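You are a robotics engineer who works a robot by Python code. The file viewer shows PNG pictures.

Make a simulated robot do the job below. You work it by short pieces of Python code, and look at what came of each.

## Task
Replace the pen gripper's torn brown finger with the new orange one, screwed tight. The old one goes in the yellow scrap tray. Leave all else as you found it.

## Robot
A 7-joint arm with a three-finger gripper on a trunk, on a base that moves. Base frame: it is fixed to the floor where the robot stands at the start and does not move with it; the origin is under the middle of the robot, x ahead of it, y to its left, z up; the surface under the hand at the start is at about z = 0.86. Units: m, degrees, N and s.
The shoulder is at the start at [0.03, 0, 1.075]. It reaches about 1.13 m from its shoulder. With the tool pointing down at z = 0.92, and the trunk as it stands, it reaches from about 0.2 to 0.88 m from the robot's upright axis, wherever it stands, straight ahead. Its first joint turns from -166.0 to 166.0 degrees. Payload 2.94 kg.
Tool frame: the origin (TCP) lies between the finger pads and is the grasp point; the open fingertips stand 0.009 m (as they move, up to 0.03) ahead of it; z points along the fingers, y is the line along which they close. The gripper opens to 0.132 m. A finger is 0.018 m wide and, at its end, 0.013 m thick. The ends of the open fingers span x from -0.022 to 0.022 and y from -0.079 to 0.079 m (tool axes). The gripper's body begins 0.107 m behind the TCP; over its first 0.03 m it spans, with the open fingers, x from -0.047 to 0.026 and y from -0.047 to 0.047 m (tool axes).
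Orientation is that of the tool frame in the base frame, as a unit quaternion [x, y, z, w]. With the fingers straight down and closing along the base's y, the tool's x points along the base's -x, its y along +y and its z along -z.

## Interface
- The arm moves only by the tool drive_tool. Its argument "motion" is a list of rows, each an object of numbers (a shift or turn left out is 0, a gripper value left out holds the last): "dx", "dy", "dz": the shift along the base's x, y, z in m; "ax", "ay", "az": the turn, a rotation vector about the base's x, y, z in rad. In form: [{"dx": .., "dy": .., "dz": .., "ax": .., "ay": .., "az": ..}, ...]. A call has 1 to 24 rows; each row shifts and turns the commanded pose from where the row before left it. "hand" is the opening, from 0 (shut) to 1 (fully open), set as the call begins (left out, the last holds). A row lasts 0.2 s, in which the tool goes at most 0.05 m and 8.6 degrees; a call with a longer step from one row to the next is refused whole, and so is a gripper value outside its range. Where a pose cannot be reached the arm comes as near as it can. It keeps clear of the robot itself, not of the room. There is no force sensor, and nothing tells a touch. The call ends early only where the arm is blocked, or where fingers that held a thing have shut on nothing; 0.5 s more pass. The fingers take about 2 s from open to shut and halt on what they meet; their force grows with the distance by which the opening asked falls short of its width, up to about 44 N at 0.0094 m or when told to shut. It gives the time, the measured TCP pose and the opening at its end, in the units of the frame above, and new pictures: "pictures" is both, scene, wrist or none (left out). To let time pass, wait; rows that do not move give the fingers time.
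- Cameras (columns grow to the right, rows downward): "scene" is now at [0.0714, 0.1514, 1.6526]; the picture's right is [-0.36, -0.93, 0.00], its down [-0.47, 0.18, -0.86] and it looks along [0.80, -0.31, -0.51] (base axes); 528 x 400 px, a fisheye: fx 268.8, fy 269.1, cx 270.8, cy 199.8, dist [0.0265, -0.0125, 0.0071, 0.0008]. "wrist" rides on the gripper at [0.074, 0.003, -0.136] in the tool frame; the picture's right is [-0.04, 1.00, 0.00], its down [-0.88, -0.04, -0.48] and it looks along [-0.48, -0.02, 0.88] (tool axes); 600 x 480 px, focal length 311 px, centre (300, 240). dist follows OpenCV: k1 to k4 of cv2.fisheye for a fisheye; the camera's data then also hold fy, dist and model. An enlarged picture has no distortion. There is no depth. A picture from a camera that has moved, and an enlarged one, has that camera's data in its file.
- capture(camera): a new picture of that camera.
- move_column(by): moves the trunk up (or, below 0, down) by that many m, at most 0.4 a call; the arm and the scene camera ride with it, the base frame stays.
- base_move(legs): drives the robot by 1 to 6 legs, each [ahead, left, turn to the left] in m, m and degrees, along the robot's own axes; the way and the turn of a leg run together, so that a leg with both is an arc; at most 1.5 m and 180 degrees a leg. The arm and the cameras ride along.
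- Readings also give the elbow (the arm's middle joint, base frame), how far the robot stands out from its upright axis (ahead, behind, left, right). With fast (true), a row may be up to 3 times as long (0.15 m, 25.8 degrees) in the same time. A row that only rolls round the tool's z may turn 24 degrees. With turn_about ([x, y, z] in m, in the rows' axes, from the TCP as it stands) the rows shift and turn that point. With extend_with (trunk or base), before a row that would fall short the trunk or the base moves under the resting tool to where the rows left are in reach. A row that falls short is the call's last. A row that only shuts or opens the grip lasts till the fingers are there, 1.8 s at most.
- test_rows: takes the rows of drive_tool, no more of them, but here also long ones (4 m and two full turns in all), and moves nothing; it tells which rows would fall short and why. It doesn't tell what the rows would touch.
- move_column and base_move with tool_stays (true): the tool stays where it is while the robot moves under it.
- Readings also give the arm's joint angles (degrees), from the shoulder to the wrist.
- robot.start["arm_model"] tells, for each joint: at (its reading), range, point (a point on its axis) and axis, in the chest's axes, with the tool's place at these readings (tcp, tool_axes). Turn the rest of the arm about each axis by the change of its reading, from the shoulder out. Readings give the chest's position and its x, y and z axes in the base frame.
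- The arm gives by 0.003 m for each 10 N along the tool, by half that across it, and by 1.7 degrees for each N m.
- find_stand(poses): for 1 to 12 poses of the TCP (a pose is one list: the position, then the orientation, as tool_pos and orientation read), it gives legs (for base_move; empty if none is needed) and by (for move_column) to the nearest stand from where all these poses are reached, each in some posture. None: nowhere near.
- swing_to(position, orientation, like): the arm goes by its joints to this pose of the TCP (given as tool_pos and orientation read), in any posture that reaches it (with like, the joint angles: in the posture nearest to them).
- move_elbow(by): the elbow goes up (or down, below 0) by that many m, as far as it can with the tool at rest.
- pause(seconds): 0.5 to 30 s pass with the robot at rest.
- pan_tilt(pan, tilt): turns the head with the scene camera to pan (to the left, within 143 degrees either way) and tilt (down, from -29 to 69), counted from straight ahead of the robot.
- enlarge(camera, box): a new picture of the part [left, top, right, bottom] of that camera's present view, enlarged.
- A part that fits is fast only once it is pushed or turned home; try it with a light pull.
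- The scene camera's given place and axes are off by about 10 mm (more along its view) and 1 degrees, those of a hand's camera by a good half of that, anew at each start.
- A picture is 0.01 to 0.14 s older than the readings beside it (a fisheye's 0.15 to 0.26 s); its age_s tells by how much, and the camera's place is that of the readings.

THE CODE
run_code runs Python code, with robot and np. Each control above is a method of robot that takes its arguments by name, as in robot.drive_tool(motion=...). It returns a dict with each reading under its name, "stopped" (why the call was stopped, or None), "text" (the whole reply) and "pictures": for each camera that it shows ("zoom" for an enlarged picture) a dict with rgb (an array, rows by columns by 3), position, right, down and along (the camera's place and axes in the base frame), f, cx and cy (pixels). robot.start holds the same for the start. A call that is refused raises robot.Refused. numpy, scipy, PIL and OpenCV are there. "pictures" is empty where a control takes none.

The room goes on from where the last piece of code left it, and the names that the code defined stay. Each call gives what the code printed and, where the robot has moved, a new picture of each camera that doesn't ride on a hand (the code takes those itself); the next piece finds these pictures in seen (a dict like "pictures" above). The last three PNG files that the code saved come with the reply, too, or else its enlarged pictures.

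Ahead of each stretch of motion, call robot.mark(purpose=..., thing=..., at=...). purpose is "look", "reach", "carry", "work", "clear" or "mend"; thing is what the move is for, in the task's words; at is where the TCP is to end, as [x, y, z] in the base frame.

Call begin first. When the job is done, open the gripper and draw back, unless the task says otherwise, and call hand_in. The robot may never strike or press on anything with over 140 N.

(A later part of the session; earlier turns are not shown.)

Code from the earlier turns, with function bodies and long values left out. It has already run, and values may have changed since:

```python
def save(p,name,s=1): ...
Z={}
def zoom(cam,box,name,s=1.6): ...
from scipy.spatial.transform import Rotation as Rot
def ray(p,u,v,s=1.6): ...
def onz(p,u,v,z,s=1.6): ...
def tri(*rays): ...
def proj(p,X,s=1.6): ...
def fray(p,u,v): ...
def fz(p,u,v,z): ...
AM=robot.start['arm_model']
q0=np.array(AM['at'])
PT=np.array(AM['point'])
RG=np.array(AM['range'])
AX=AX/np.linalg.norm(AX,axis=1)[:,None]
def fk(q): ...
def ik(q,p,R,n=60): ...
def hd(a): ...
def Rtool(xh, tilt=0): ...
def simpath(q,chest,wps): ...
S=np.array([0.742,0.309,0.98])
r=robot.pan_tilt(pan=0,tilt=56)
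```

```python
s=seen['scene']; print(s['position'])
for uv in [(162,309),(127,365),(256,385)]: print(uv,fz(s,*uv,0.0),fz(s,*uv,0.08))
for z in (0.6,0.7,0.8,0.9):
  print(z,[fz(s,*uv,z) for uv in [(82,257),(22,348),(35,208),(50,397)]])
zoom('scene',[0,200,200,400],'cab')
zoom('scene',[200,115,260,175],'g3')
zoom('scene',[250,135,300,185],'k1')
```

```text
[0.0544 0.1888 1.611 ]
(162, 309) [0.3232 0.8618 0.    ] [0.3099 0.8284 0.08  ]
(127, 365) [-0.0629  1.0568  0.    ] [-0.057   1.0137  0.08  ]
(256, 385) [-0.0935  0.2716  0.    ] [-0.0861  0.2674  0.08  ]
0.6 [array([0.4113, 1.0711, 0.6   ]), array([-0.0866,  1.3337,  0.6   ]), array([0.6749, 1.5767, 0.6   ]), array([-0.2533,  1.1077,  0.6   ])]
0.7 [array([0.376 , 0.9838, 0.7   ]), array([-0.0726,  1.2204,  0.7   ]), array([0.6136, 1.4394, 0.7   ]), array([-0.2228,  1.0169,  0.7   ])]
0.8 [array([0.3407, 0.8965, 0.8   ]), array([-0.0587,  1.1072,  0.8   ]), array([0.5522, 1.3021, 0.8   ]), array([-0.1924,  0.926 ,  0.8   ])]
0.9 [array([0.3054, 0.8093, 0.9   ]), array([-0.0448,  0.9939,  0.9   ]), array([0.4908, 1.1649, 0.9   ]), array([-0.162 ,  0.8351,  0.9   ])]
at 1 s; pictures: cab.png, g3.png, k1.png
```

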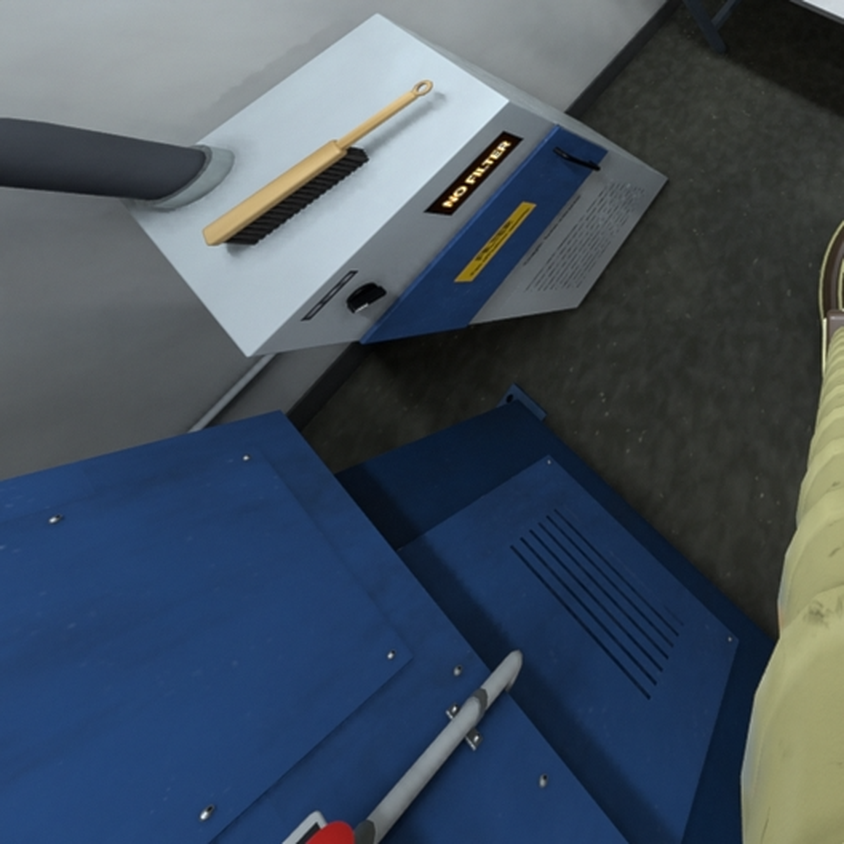

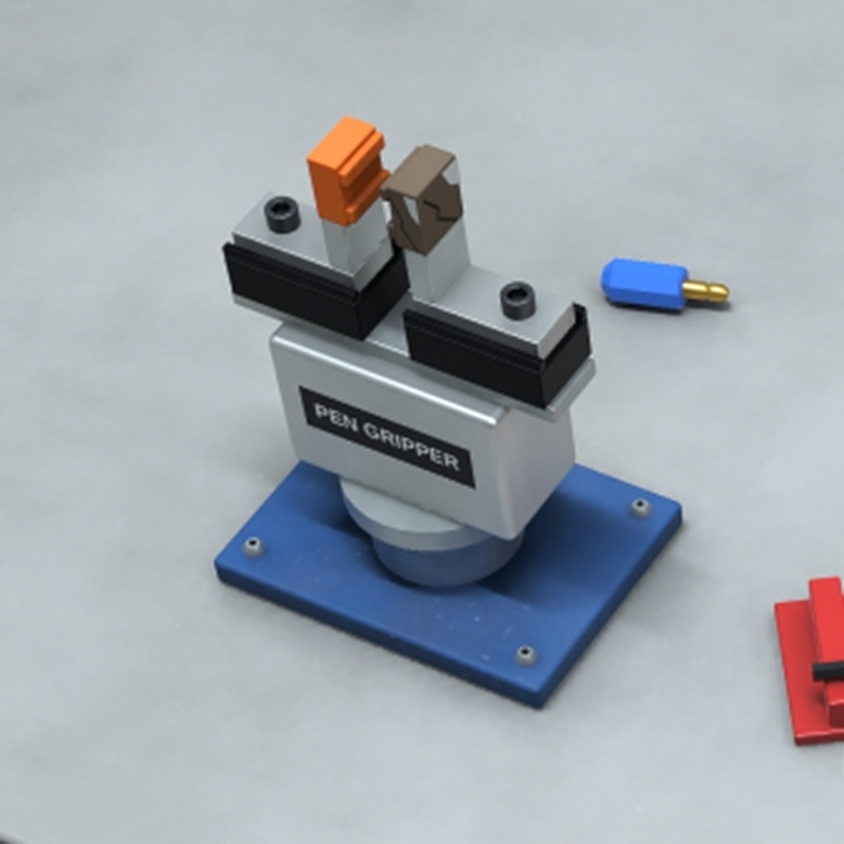

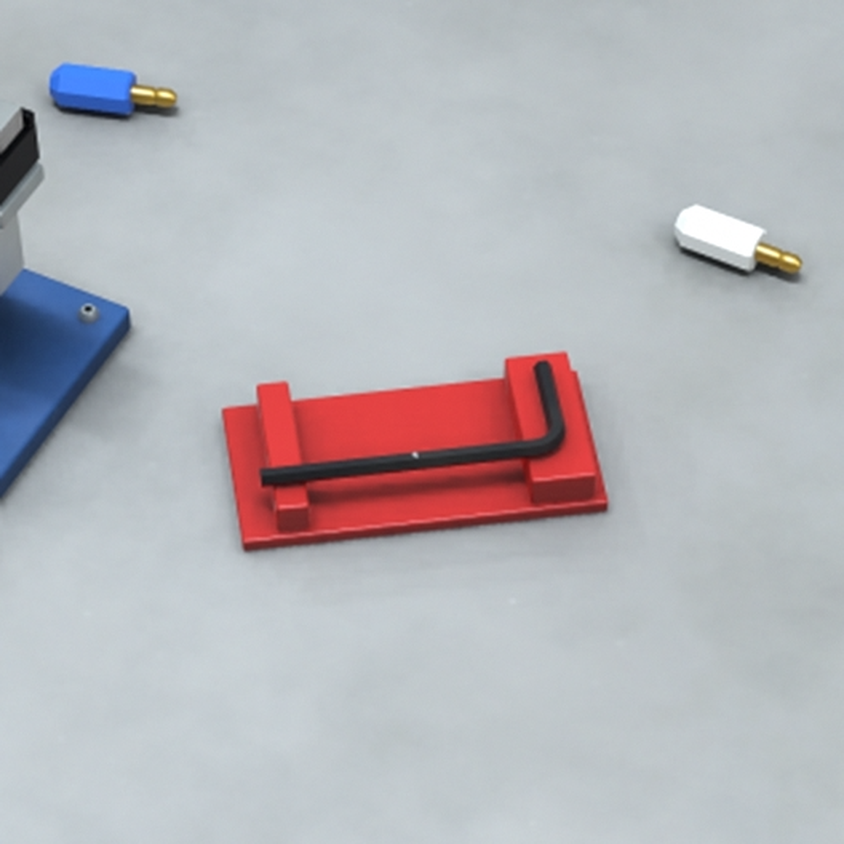

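```python
U=hd(-26.8);V=hd(63.2)
def uv(x): return np.round([x@U,x@V,x[2]],3)
p=Z['cab']
for n,a,zs in [('cab corner',(668,179),[0]),('cab c2',(578,309),[0]),('handle',(598,168),[0.4,0.5]),('foot',(548,418),[0]),('base end',(775,637),[0]),('upper',(282,410),[0.7,0.9,1.1]),('upper2',(625,840),[0.7,0.9,1.1]),('pipe',(520,655),[0.7,0.9,1.1])]:
    print(n,[uv(onz(p,*a,z)) for z in zs])
```

```text
cab corner [array([-0.101,  0.91 ,  0.   ])]
cab c2 [array([-0.534,  0.909,  0.   ])]
handle [array([-0.153,  0.931,  0.4  ]), array([-0.143,  0.871,  0.5  ])]
foot [array([-0.751,  0.791,  0.   ])]
base end [array([-0.766,  0.012,  0.   ])]
upper [array([-0.631,  0.928,  0.7  ]), array([-0.501,  0.767,  0.9  ]), array([-0.37 ,  0.606,  1.1  ])]
upper2 [array([-0.64 ,  0.172,  0.7  ]), array([-0.508,  0.176,  0.9  ]), array([-0.375,  0.181,  1.1  ])]
pipe [array([-0.612,  0.383,  0.7  ]), array([-0.486,  0.341,  0.9  ]), array([-0.359,  0.3  ,  1.1  ])]
at 1 s; pictures: none, as the robot has not moved
```

```python
ST={'last':None}
def upd(r):
    ST['last']=r; ST['p']=np.array(r['tool_pos']); ST['R']=Rot.from_quat(r['orientation']).as_matrix(); ST['q']=np.array(r['joint angles']); ST['gap']=r['finger_gap']
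upd(robot.start)
for n in ('nf0','yt1','f1','f2'): Z[n]['tp']=ST['p'].copy(); Z[n]['tR']=ST['R'].copy()
def zoom(cam,box,name,s=1.6):
    r=robot.enlarge(camera=cam,box=[int(round(b)) for b in box]); p=dict(r['pictures']['zoom']); save(p,name+'.png',s); p['tp']=ST['p'].copy();p['tR']=ST['R'].copy();p['cam']=cam; Z[name]=p; return p
def cap(cam,name,s=1.6):
    r=robot.capture(camera=cam); p=dict(r['pictures'][cam]); save(p,name+'.png',s); p['tp']=ST['p'].copy();p['tR']=ST['R'].copy();p['cam']=cam; Z[name]=p; return p
robot.mark(purpose='reach',thing='hex key',at=[0.686,0.175,1.215])
r=robot.base_move(legs=[[0.225,0.444,0]]); upd(r); print(r['text'])
cap('wrist','w1')
```

```text
time: 4.6
tool_pos: [0.6852, 0.1783, 1.2168]
orientation: [-0.001, 1.0, 0.0, -0.001]
finger_gap: 0.1319
joint angles: [32.3, -2.4, 18.1, 82.2, 0.0, 82.0, -32.2]
elbow: [0.3301, 0.4, 1.5036]
trunk travel left (down, up): [-0.139, 0.401]
robot x, y, heading: [0.2227, 0.4518, 0.3]
stands out: [0.516, 0.291, 0.271, 0.36]
chest position: [0.2259, 0.4475, 1.0733]
chest axes: [[1.0, 0.004, -0.0033], [-0.004, 1.0, 0.0005], [0.0033, -0.0005, 1.0]]
head pan, tilt: [0.0, 56.0]
at 5 s; pictures: scene, w1.png
```

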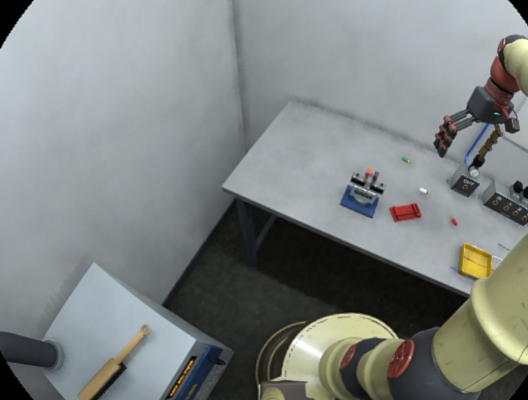

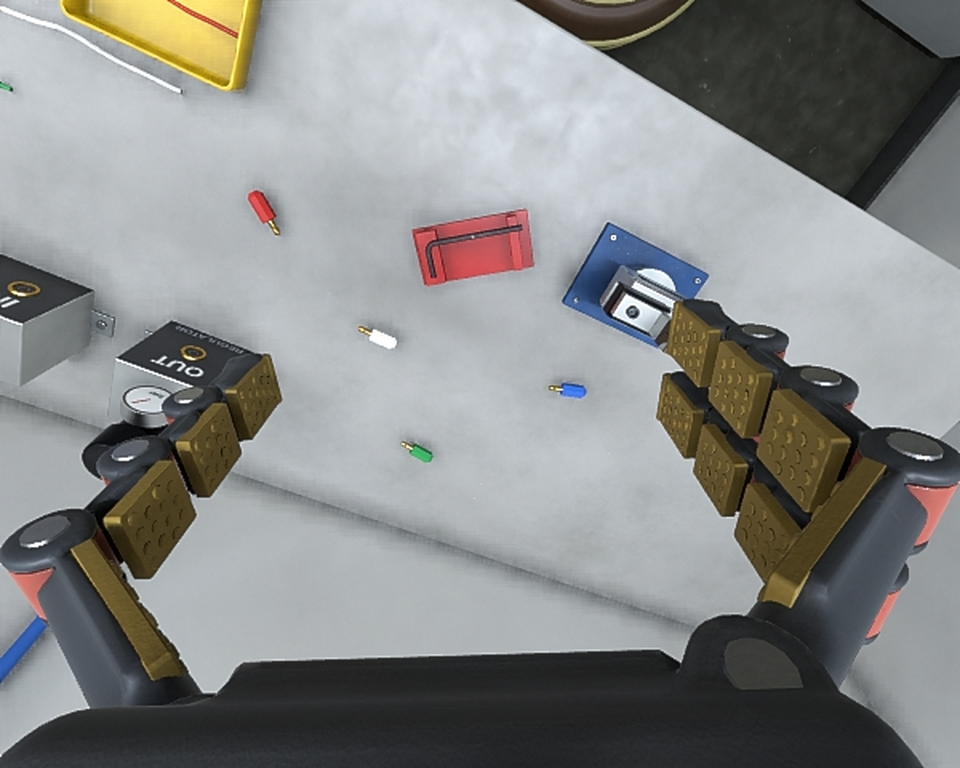

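```python
zoom('wrist',[246,114,346,194],'k2')
zoom('wrist',[345,135,445,215],'g4')
zoom('scene',[335,160,395,220],'g5')
```

```text
at 5 s; pictures: k2.png, g4.png, g5.png
```

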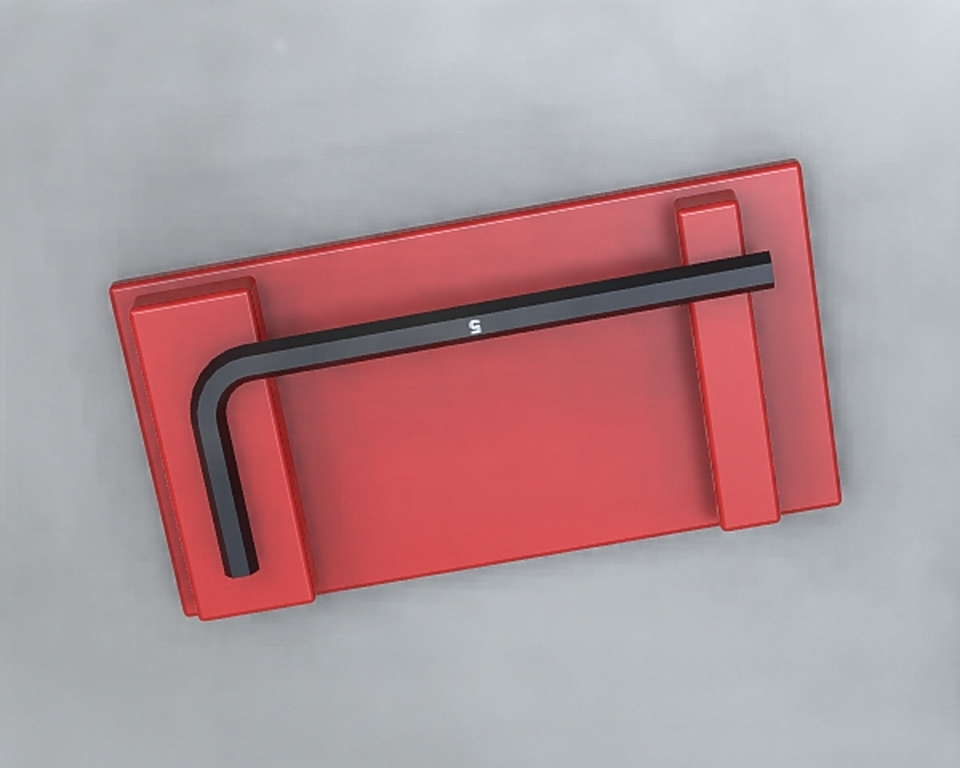

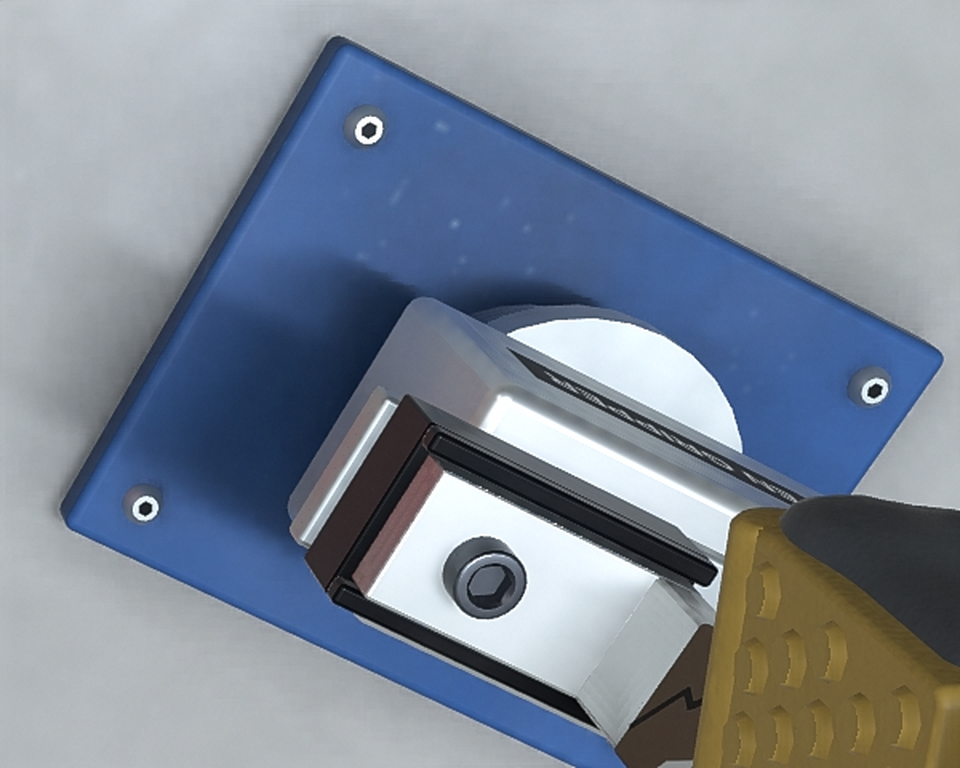

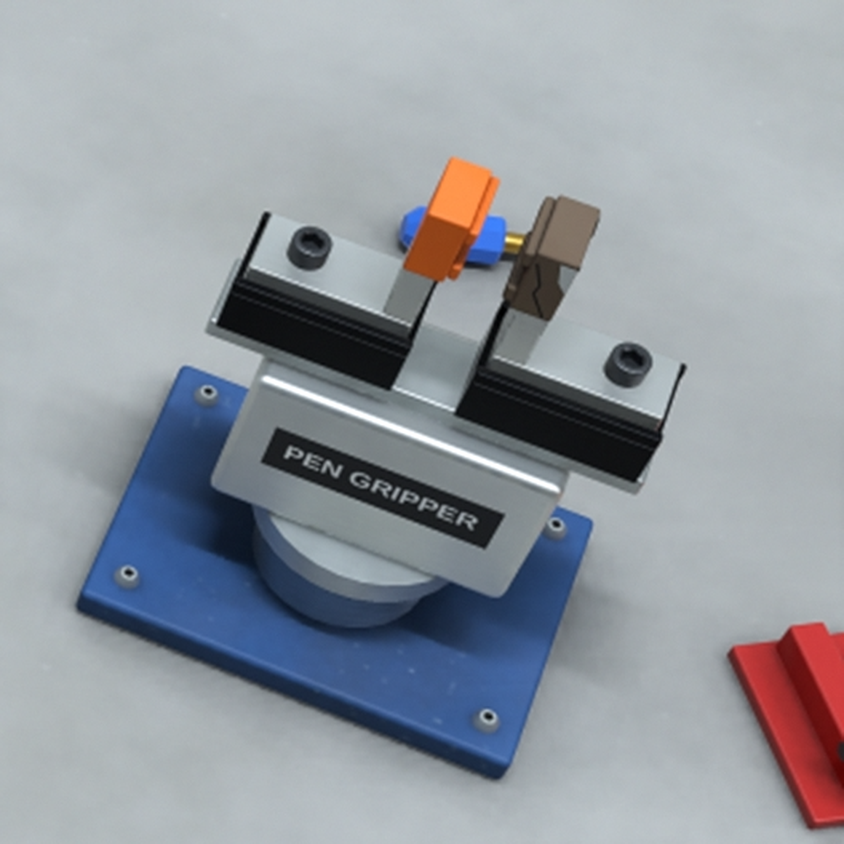

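```python
zoom('scene',[382,187,432,237],'k3')
print(tri(ray(Z['g4'],490,584),ray(Z['g5'],630,360)), tri(ray(Z['k2'],475,326),ray(Z['k1'],415,455)))
def mkrows(poses,p0,R0):
    rows=[];p,R=np.array(p0),R0
    for P,Q in poses:
        d=np.array(P)-p; a=Rot.from_matrix(Q@R.T).as_rotvec()
        rows.append(dict(zip(('dx','dy','dz','ax','ay','az'),map(float,np.r_[d,a])))); p,R=np.array(P),Q
    return rows
def interp(p,R,wps,step=0.04,ang=8.3):
    out=[]
    for w in wps:
        P,Q=np.array(w[0],float),w[1]; st=w[2] if len(w)>2 else step
        rv=Rot.from_matrix(Q@R.T).as_rotvec()
        n=max(1,int(np.ceil(max(np.linalg.norm(P-p)/st,np.degrees(np.linalg.norm(rv))/ang)-1e-6)))
        for i in range(1,n+1): out.append((p+(P-p)*i/n,Rot.from_rotvec(rv*i/n).as_matrix()@R))
        p,R=P,Q
    return out
def err():
    return np.round((ST['p']-ST['cp'])*1000,2),np.round(np.degrees(Rot.from_matrix(ST['R']@ST['cR'].T).as_rotvec()),2)
def run(poses,hand=None,fast=False,quiet=False):
    rows=mkrows(poses,ST['cp'],ST['cR'])
    k=int(np.ceil(len(rows)/24)); m=int(np.ceil(len(rows)/k))
    for i in range(0,len(rows),m):
        kw=dict(motion=rows[i:i+m])
        if hand is not None: kw['hand']=float(hand)
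        if fast: kw['fast']=True
        r=robot.drive_tool(**kw); upd(r)
        ST['cp'],ST['cR']=np.array(poses[min(i+m,len(rows))-1][0]),poses[min(i+m,len(rows))-1][1]
        if r['stopped']: print('STOPPED',r['text']); break
    if not quiet: print('t',r['time'],'p',ST['p'],'err',*err(),'gap',ST['gap'],'q',ST['q'])
    return r
def go(wps,hand=None,step=0.04,ang=8.3,**k): return run(interp(ST['cp'],ST['cR'],wps,step,ang),hand,**k)
def sync(): ST['cp']=ST['p'].copy();ST['cR']=ST['R'].copy()
def wz(X,name,w=100):
    c=robot.capture(camera='wrist')['pictures']['wrist']; u,v=proj(c,X,1); h=w*0.8
    u=np.clip(u,w/2,600-w/2);v=np.clip(v,h/2,480-h/2); u=round(u);v=round(v)
    return zoom('wrist',[u-w/2,v-h/2,u+w/2,v+h/2],name)
def sz(X,name,w=60):
    import cv2
    p=robot.capture(camera='scene')['pictures']['scene']; d=np.array(X)-p['position']
    c=np.array([d@p['right'],d@p['down'],d@p['along']]); K=np.array([[p['f'],0,p['cx']],[0,p['fy'],p['cy']],[0,0,1]])
    u,v=cv2.fisheye.distortPoints(np.array([[c[:2]/c[2]]]),K,np.array(p['dist']))[0,0]
    u=np.clip(u,w/2,528-w/2);v=np.clip(v,w/2,400-w/2)
    return zoom('scene',[u-w/2,v-w/2,u+w/2,v+w/2],name)
S=onz(Z['g4'],490,584,0.975);K5=onz(Z['k2'],475,326,0.88);print(S,K5)
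sync()
robot.mark(purpose='reach',thing='hex key',at=[0.69,0.175,0.9])
go([([0.695,0.195,1.15],Rtool(75,0))],hand=0.15)
cap('wrist','w2');wz(S,'g6');wz(K5,'k4',120)
```

```text
(array([0.7533, 0.2948, 0.9826]), [0.0004, 0.0004]) (array([0.7109, 0.1724, 0.8769]), [0.0032, 0.0032])
[0.7558 0.297  0.975 ] [0.7103 0.1693 0.88  ]
t 8.3 p [0.6933 0.1959 1.1502] err [-1.7  0.9  0.2] [ 0.05 -0.25 -0.11] gap 0.0202 q [30.1 -3.6 22.  87.8  0.2 73.5 75.2]
at 8 s; pictures: scene, w2.png, g6.png, k4.png
```

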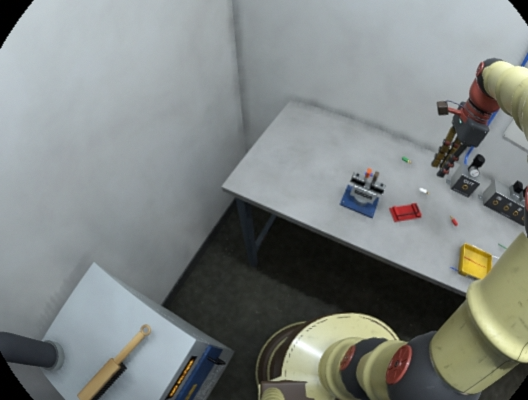

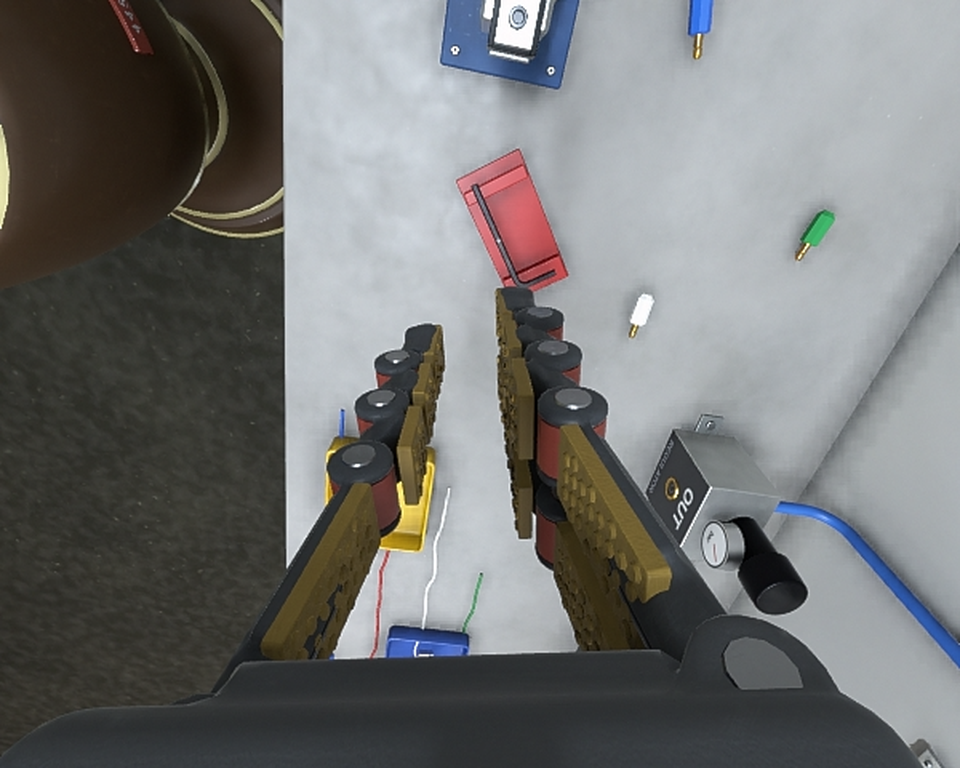

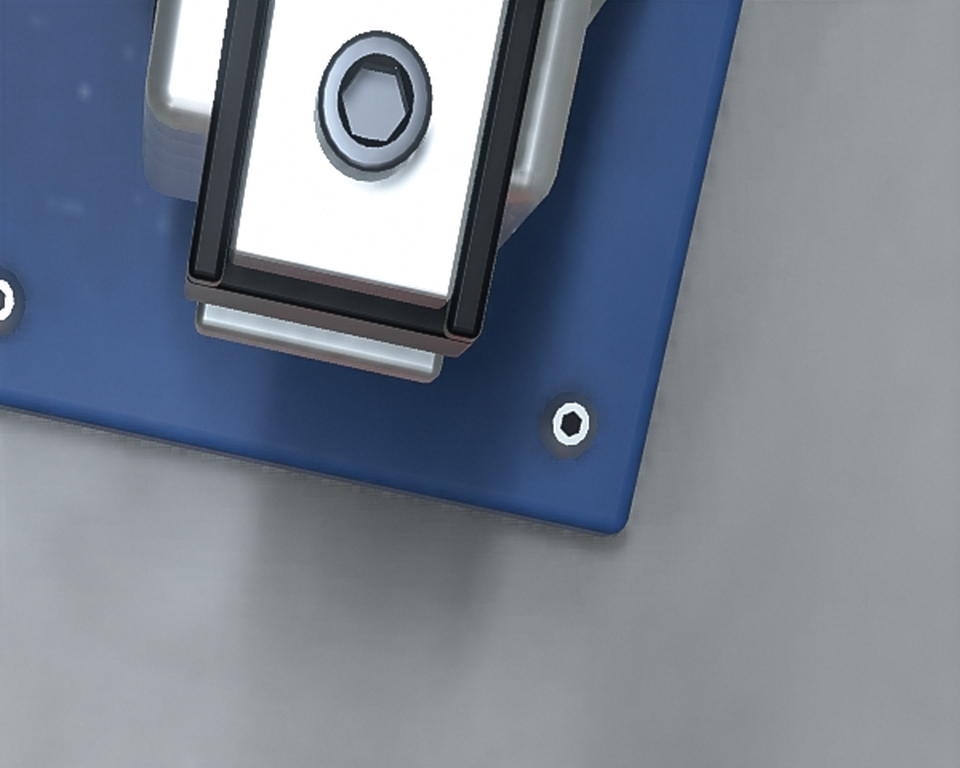

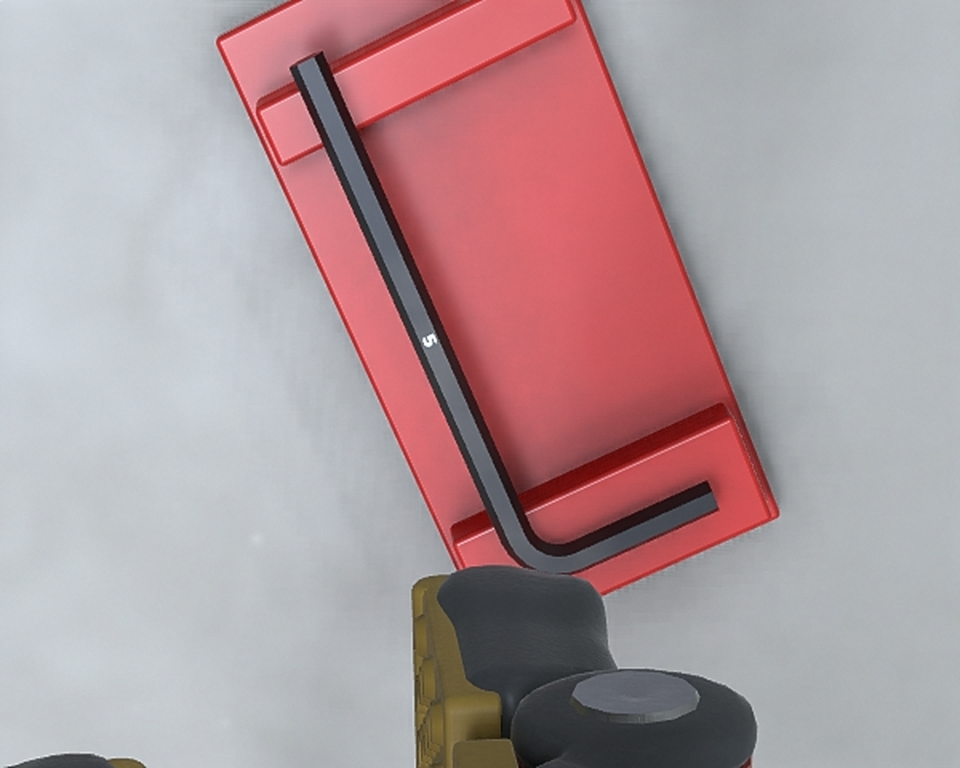

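```python
zoom('wrist',[265,0,365,80],'g7')
zoom('wrist',[220,165,380,293],'f3')
sz(ST['p'],'hand2',60)
for n in ('w1','w2','nf0'):
    p=Z[n]; R=p['tR']; print(R.T@(p['position']-p['tp']),R.T@p['right'],R.T@p['along'])
print(ST['last']['orientation'],ST['last']['tool_pos'],ST['last']['joint angles'])
```

```text
[ 0.0734  0.0022 -0.1349] [-0.0443  0.999   0.0002] [-0.4752 -0.0213  0.8796]
[ 0.0761  0.0036 -0.1371] [-0.0441  0.9991  0.0022] [-0.4755 -0.0231  0.8794]
[ 0.072   0.0033 -0.1367] [-0.0458  0.999  -0.0013] [-0.4735 -0.0205  0.8805]
[0.794, 0.608, 0.002, 0.001] [0.6933, 0.1959, 1.1502] [30.1, -3.6, 22.0, 87.8, 0.2, 73.5, 75.2]
at 8 s; pictures: g7.png, f3.png, hand2.png
```

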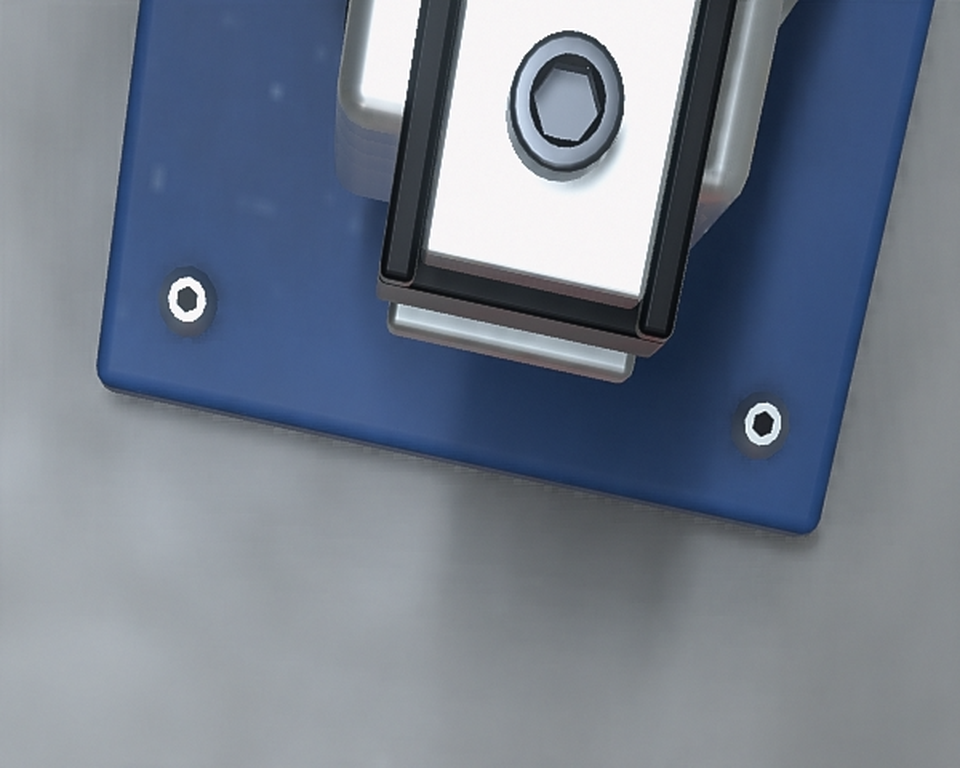

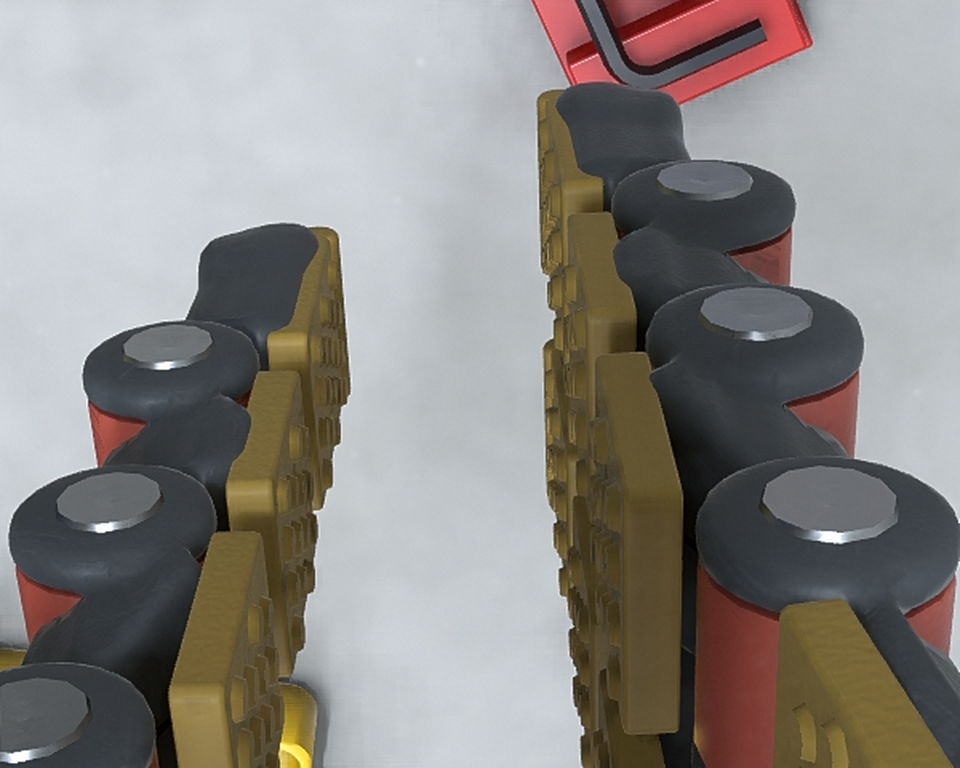

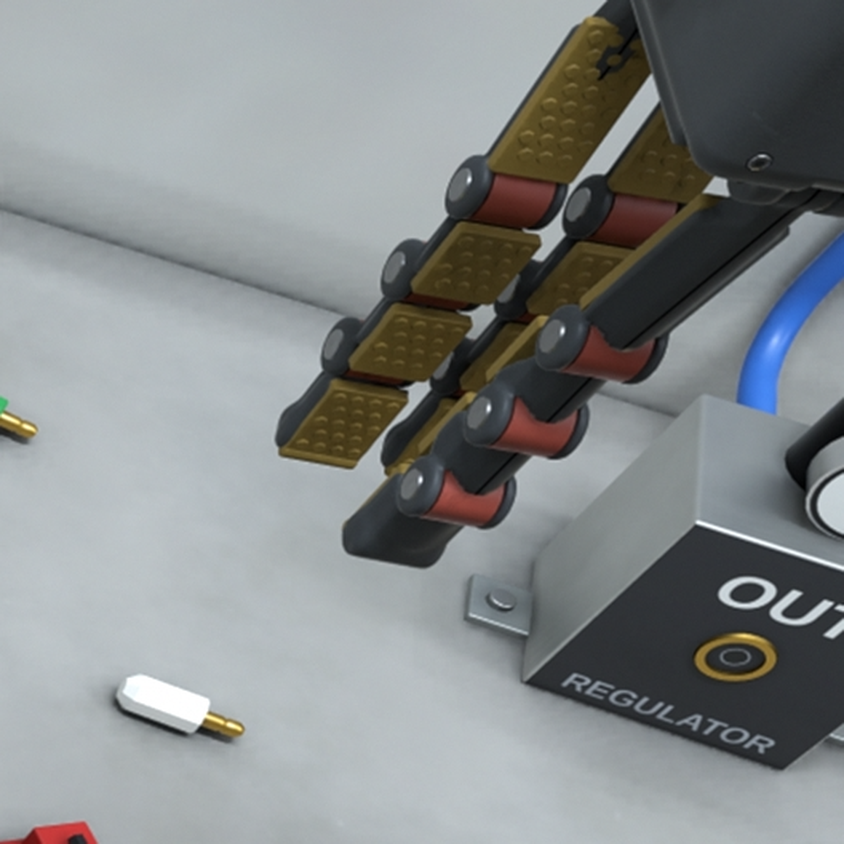

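```python
go([([0.685,0.195,1.07],Rtool(-5,14))])
cap('wrist','w3');wz(S,'g8',100);wz(K5,'k5',120)
```

```text
t 10.8 p [0.6827 0.1952 1.0715] err [-2.3  0.2  1.5] [-0.08  0.26  0.07] gap 0.0202 q [ 36.9   1.   25.1  90.3  12.4  71.4 143.6]
at 11 s; pictures: scene, w3.png, g8.png, k5.png
```

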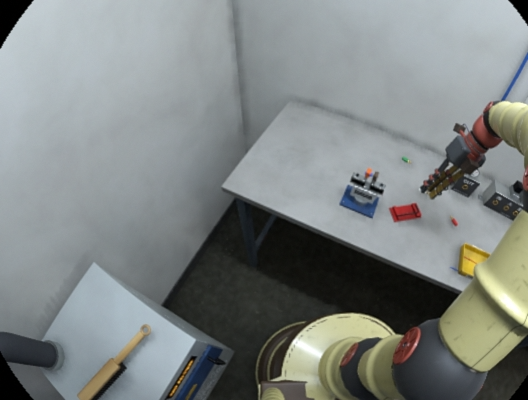

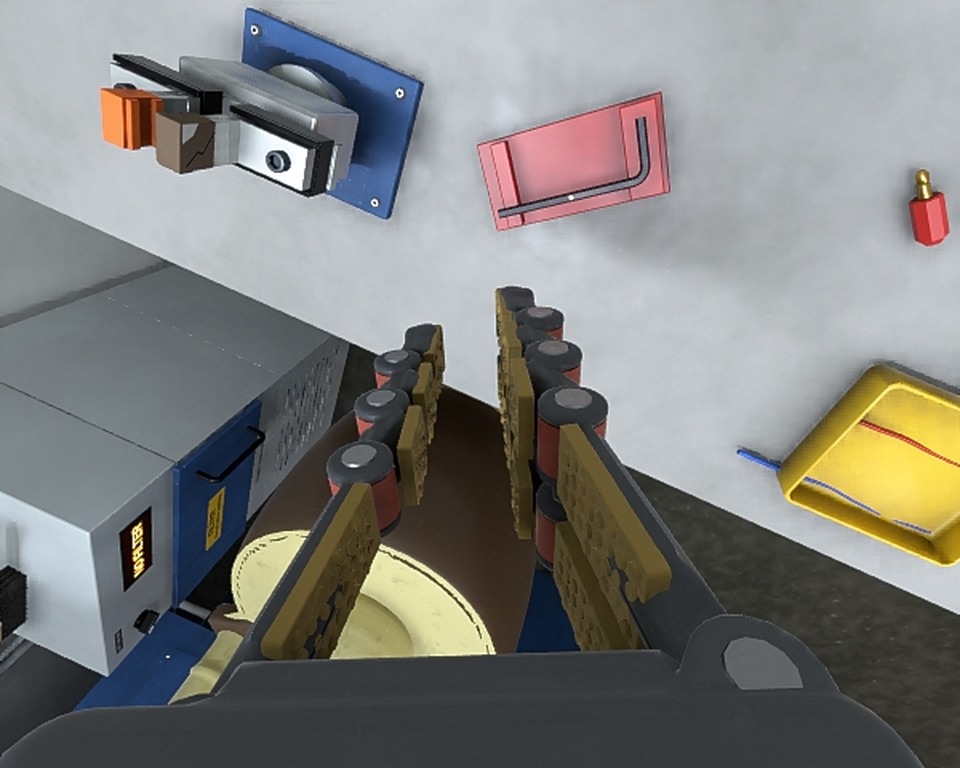

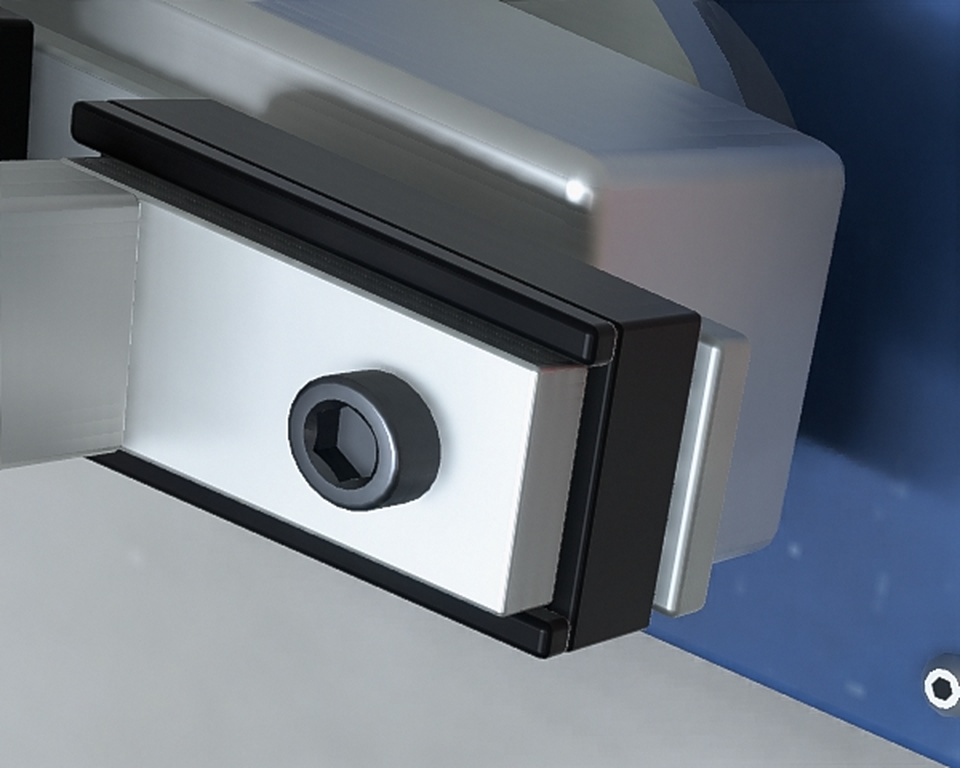

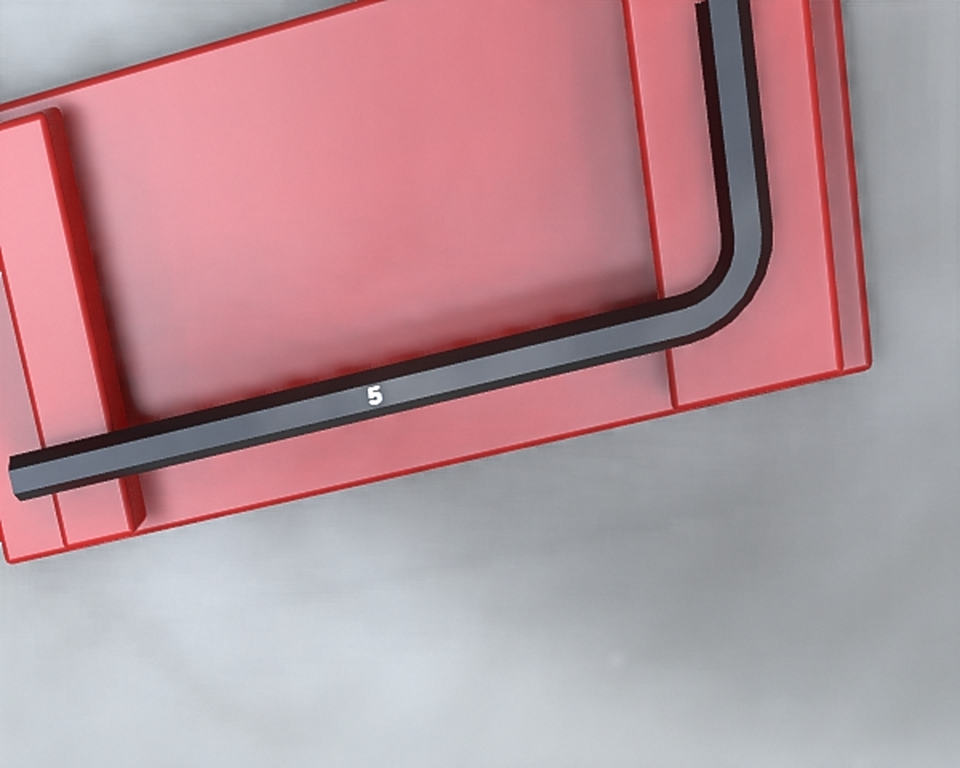

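```python
zoom('wrist',[292,48,422,152],'k6')
zoom('wrist',[55,28,165,116],'g9')
zoom('wrist',[110,5,280,141],'g10')
```

```text
at 11 s; pictures: k6.png, g9.png, g10.png
```

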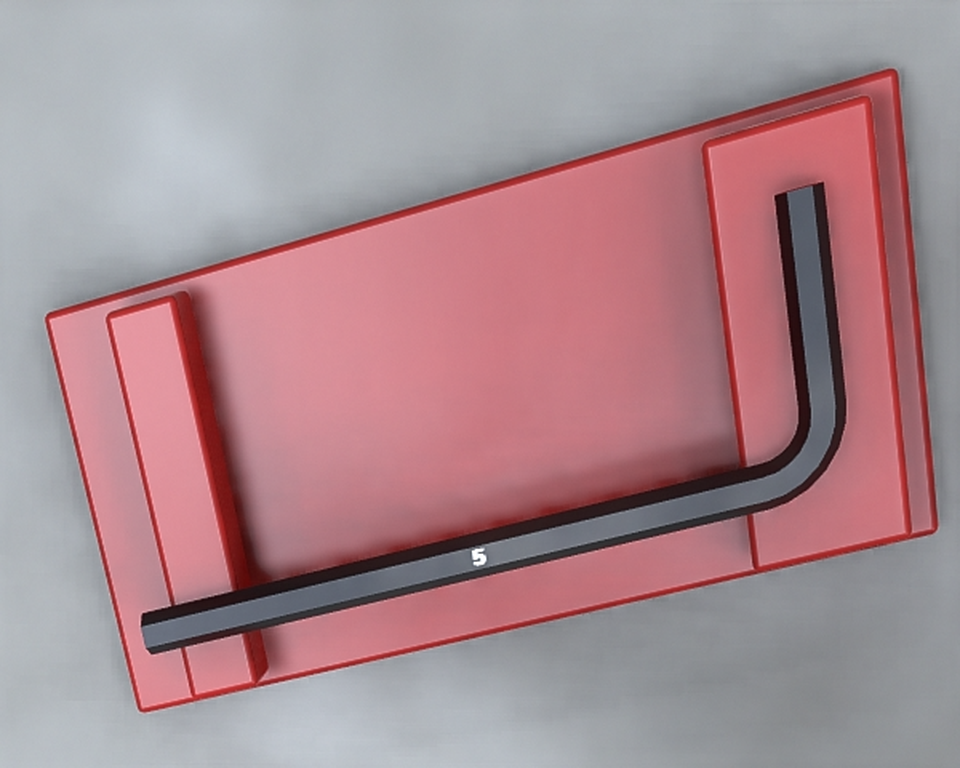

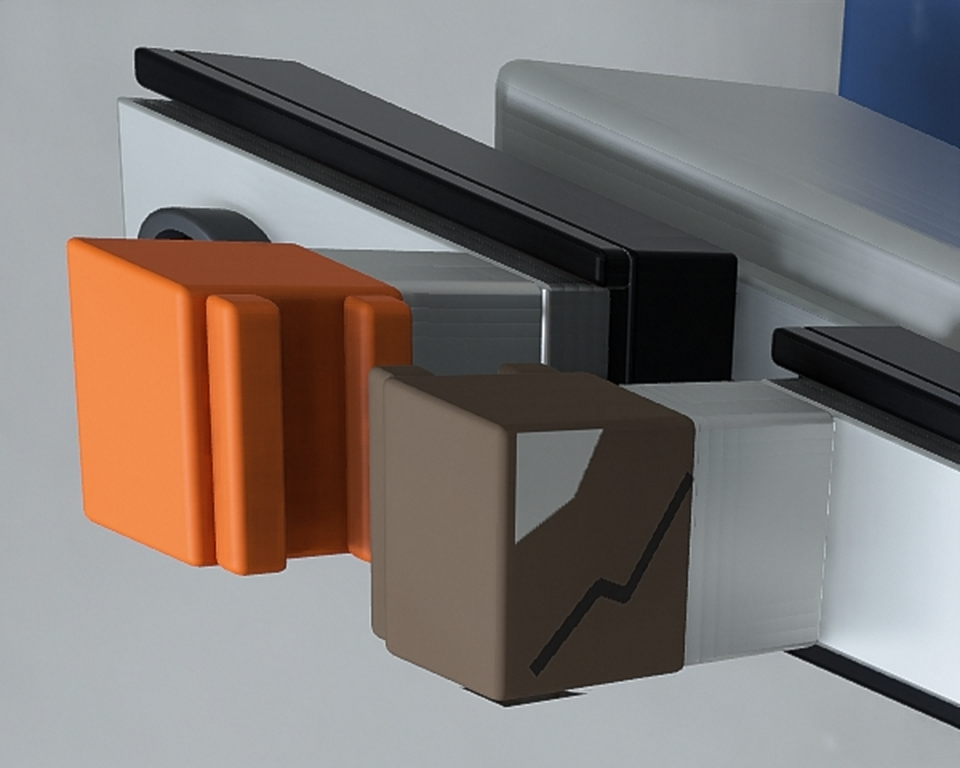

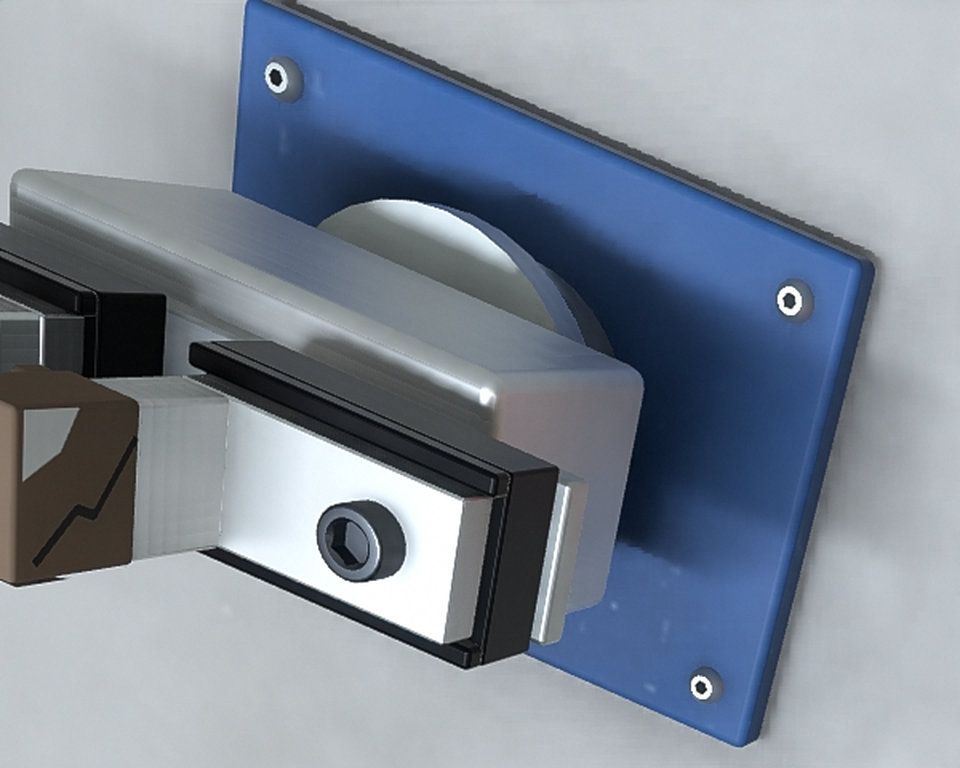

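```python
from scipy.optimize import least_squares
OBS={'S':dict(g4=(490,584),g7=(567,101),g8=(343,442)),
'PA':dict(g4=(369,130),g7=(186,299),g8=(941,689)),'PB':dict(g4=(145,508),g7=(762,423),g10=(789,300)),
'FA':dict(g4=(444,471),g7=(427,251),g8=(505,614)),'FB':dict(g4=(366,597),g7=(638,300),g8=(538,367)),
'FC':dict(g4=(657,577),g8=(122,449)),'FD':dict(g4=(578,698),g8=(140,199)),
'K5':dict(k2=(475,326),k4=(429,340),k6=(479,557)),'KL':dict(k2=(773,273),k4=(307,59),k6=(141,635)),'KS':dict(k2=(238,577),k4=(715,502),k6=(800,187)),
'RA':dict(k2=(801,163),k4=(217,40),k6=(140,711)),'RB':dict(k2=(185,615),k4=(778,516),k6=(896,70)),'RC':dict(k2=(110,287),k6=(936,532)),'RD':dict(k2=(841,503),k6=(46,316)),
'dot':dict(k2=(280,46),k4=(256,539),k5=(616,659))}
def camR(p):
    M=np.column_stack([p['right'],p['down'],p['along']]); u,s,vt=np.linalg.svd(M); return u@vt
def pid(p): return tuple(np.round(p['position'],4))
def pj(p,C,R,X,s=1.6):
    c=(np.atleast_2d(X)-C)@R
    return np.squeeze(np.stack([(p['cx']+p['f']*c[:,0]/c[:,2]+0.5)*s-0.5,(p['cy']+p['f']*c[:,1]/c[:,2]+0.5)*s-0.5],1))
def BA(OBS,sp=0.0007,sr=0.12,verbose=True):
    names=list(OBS); ids=[]
    for n in names:
        for k in OBS[n]:
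            if pid(Z[k]) not in ids: ids.append(pid(Z[k]))
    X0=np.array([tri(*[ray(Z[k],*o) for k,o in OBS[n].items()])[0] for n in names])
    def cam(x,p):
        i=ids.index(pid(p)); R=camR(p); d=x[6+6*i:12+6*i]
        return p['position']+R@x[:3]+d[:3],Rot.from_rotvec(d[3:]).as_matrix()@R@Rot.from_rotvec(x[3:6]).as_matrix()
    m=6+6*len(ids)
    def res(x):
        r=[x[:3]/0.005,x[3:6]/np.radians(0.5)]
        for i in range(len(ids)): r+= [x[6+6*i:9+6*i]/sp,x[9+6*i:12+6*i]/np.radians(sr)]
        for j,n in enumerate(names):
            for k,o in OBS[n].items():
                r.append((pj(Z[k],*cam(x,Z[k]),x[m+3*j:m+3*j+3])-o)/1.2)
        return np.concatenate(r)
    so=least_squares(res,np.r_[np.zeros(m),X0.ravel()],x_scale=1e-3); x=so.x
    sd=np.sqrt(np.diag(np.linalg.inv(so.jac.T@so.jac)))
    P={n:x[m+3*j:m+3*j+3] for j,n in enumerate(names)}
    if verbose:
        print('mount',x[:3]*1000,np.degrees(x[3:6]),'sd',sd[:3]*1000,np.degrees(sd[3:6]),'px rms',np.sqrt(np.mean(so.fun[m:]**2))*1.2,'max',np.abs(so.fun[m:]).max()*1.2)
        for i in range(len(ids)): print(' pose',i,np.round(x[6+6*i:9+6*i]*1000,2),np.round(np.degrees(x[9+6*i:12+6*i]),2))
        for j,n in enumerate(names): print(n,P[n],np.round(sd[m+3*j:m+3*j+3]*1000,1))
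    return P,x[:6],(lambda p:cam(x,p))
P,MT,CAM=BA(OBS)
_=BA(OBS,0.0001,0.01)
for n in ('nf0','w1','w2','w3'):
    p=Z[n]; R=p['tR']; print(R.T@(p['position']-p['tp']),R.T@p['right'],R.T@p['along'])
```

```text
mount [ 3.8292 -2.8466 -1.3659] [-0.1464  0.3417  0.2067] sd [0.9524 2.0632 3.6176] [0.1492 0.2383 0.3824] px rms 0.6618670359828486 max 1.9914427243061255
 pose 0 [-0.07  0.18 -0.05] [0.02 0.   0.04]
 pose 1 [-0.15 -0.19  0.09] [-0.01 -0.   -0.  ]
 pose 2 [ 0.21  0.   -0.04] [-0.    0.01 -0.04]
S [0.7552 0.3051 0.9727] [1.2 1.1 4.3]
PA [0.7193 0.3127 0.8614] [1.1 1.2 4.9]
PB [0.7817 0.2798 0.8608] [1.2 1.2 4.9]
FA [0.741  0.299  0.9667] [1.1 1.1 4.3]
FB [0.7583 0.2899 0.967 ] [1.1 1.1 4.3]
FC [0.757  0.3292 0.9677] [1.3 1.3 4.3]
FD [0.7742 0.3204 0.9675] [1.3 1.3 4.3]
K5 [0.7106 0.1767 0.8701] [0.8 0.8 4.8]
KL [0.7047 0.224  0.8694] [0.7 0.8 4.8]
KS [0.7493 0.136  0.8704] [1.  1.  4.9]
RA [0.6911 0.2295 0.8527] [0.7 0.9 4.9]
RB [0.7605 0.1243 0.8529] [1.2 1.  5.1]
RC [0.7053 0.1174 0.8537] [1.  0.9 5. ]
RD [0.7462 0.2365 0.8525] [0.9 1.  5. ]
dot [0.6704 0.1478 0.8492] [0.9 0.9 5. ]
mount [ 3.2168 -4.1137 -0.9683] [-0.2839  0.5966 -0.198 ] sd [0.483  0.9257 1.0197] [0.0855 0.1141 0.1832] px rms 0.7077044293295984 max 1.813330111162486
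 pose 0 [-0.    0.05  0.02] [ 0. -0.  0.]
 pose 1 [-0.05 -0.04 -0.02] [-0.  0.  0.]
 pose 2 [ 0.06 -0.   -0.  ] [ 0. -0. -0.]
S [0.7546 0.3058 0.9716] [0.5 0.3 1.3]
PA [0.7186 0.3129 0.8607] [0.4 0.3 1.1]
PB [0.7812 0.2805 0.8604] [0.4 0.4 1.2]
FA [0.7404 0.2997 0.9656] [0.5 0.3 1.3]
FB [0.7578 0.2906 0.9659] [0.5 0.3 1.3]
FC [0.7561 0.3298 0.9668] [0.6 0.4 1.3]
FD [0.7734 0.3212 0.9666] [0.6 0.4 1.4]
K5 [0.7111 0.1768 0.8691] [0.2 0.2 1.2]
KL [0.7048 0.2241 0.8685] [0.2 0.2 1.2]
KS [0.7502 0.1364 0.8694] [0.3 0.3 1.2]
RA [0.6911 0.2295 0.8519] [0.2 0.2 1.2]
RB [0.7615 0.1248 0.852 ] [0.4 0.3 1.3]
RC [0.7063 0.1175 0.8524] [0.4 0.3 1.3]
RD [0.7462 0.237  0.8519] [0.2 0.3 1.3]
dot [0.6711 0.1476 0.8482] [0.3 0.2 1.2]
[ 0.072   0.0033 -0.1367] [-0.0458  0.999  -0.0013] [-0.4735 -0.0205  0.8805]
[ 0.0734  0.0022 -0.1349] [-0.0443  0.999   0.0002] [-0.4752 -0.0213  0.8796]
[ 0.0761  0.0036 -0.1371] [-0.0441  0.9991  0.0022] [-0.4755 -0.0231  0.8794]
[ 0.0753  0.0033 -0.1348] [-0.0468  0.999  -0.0008] [-0.4741 -0.0215  0.8802]
at 11 s; pictures: none, as the robot has not moved
```

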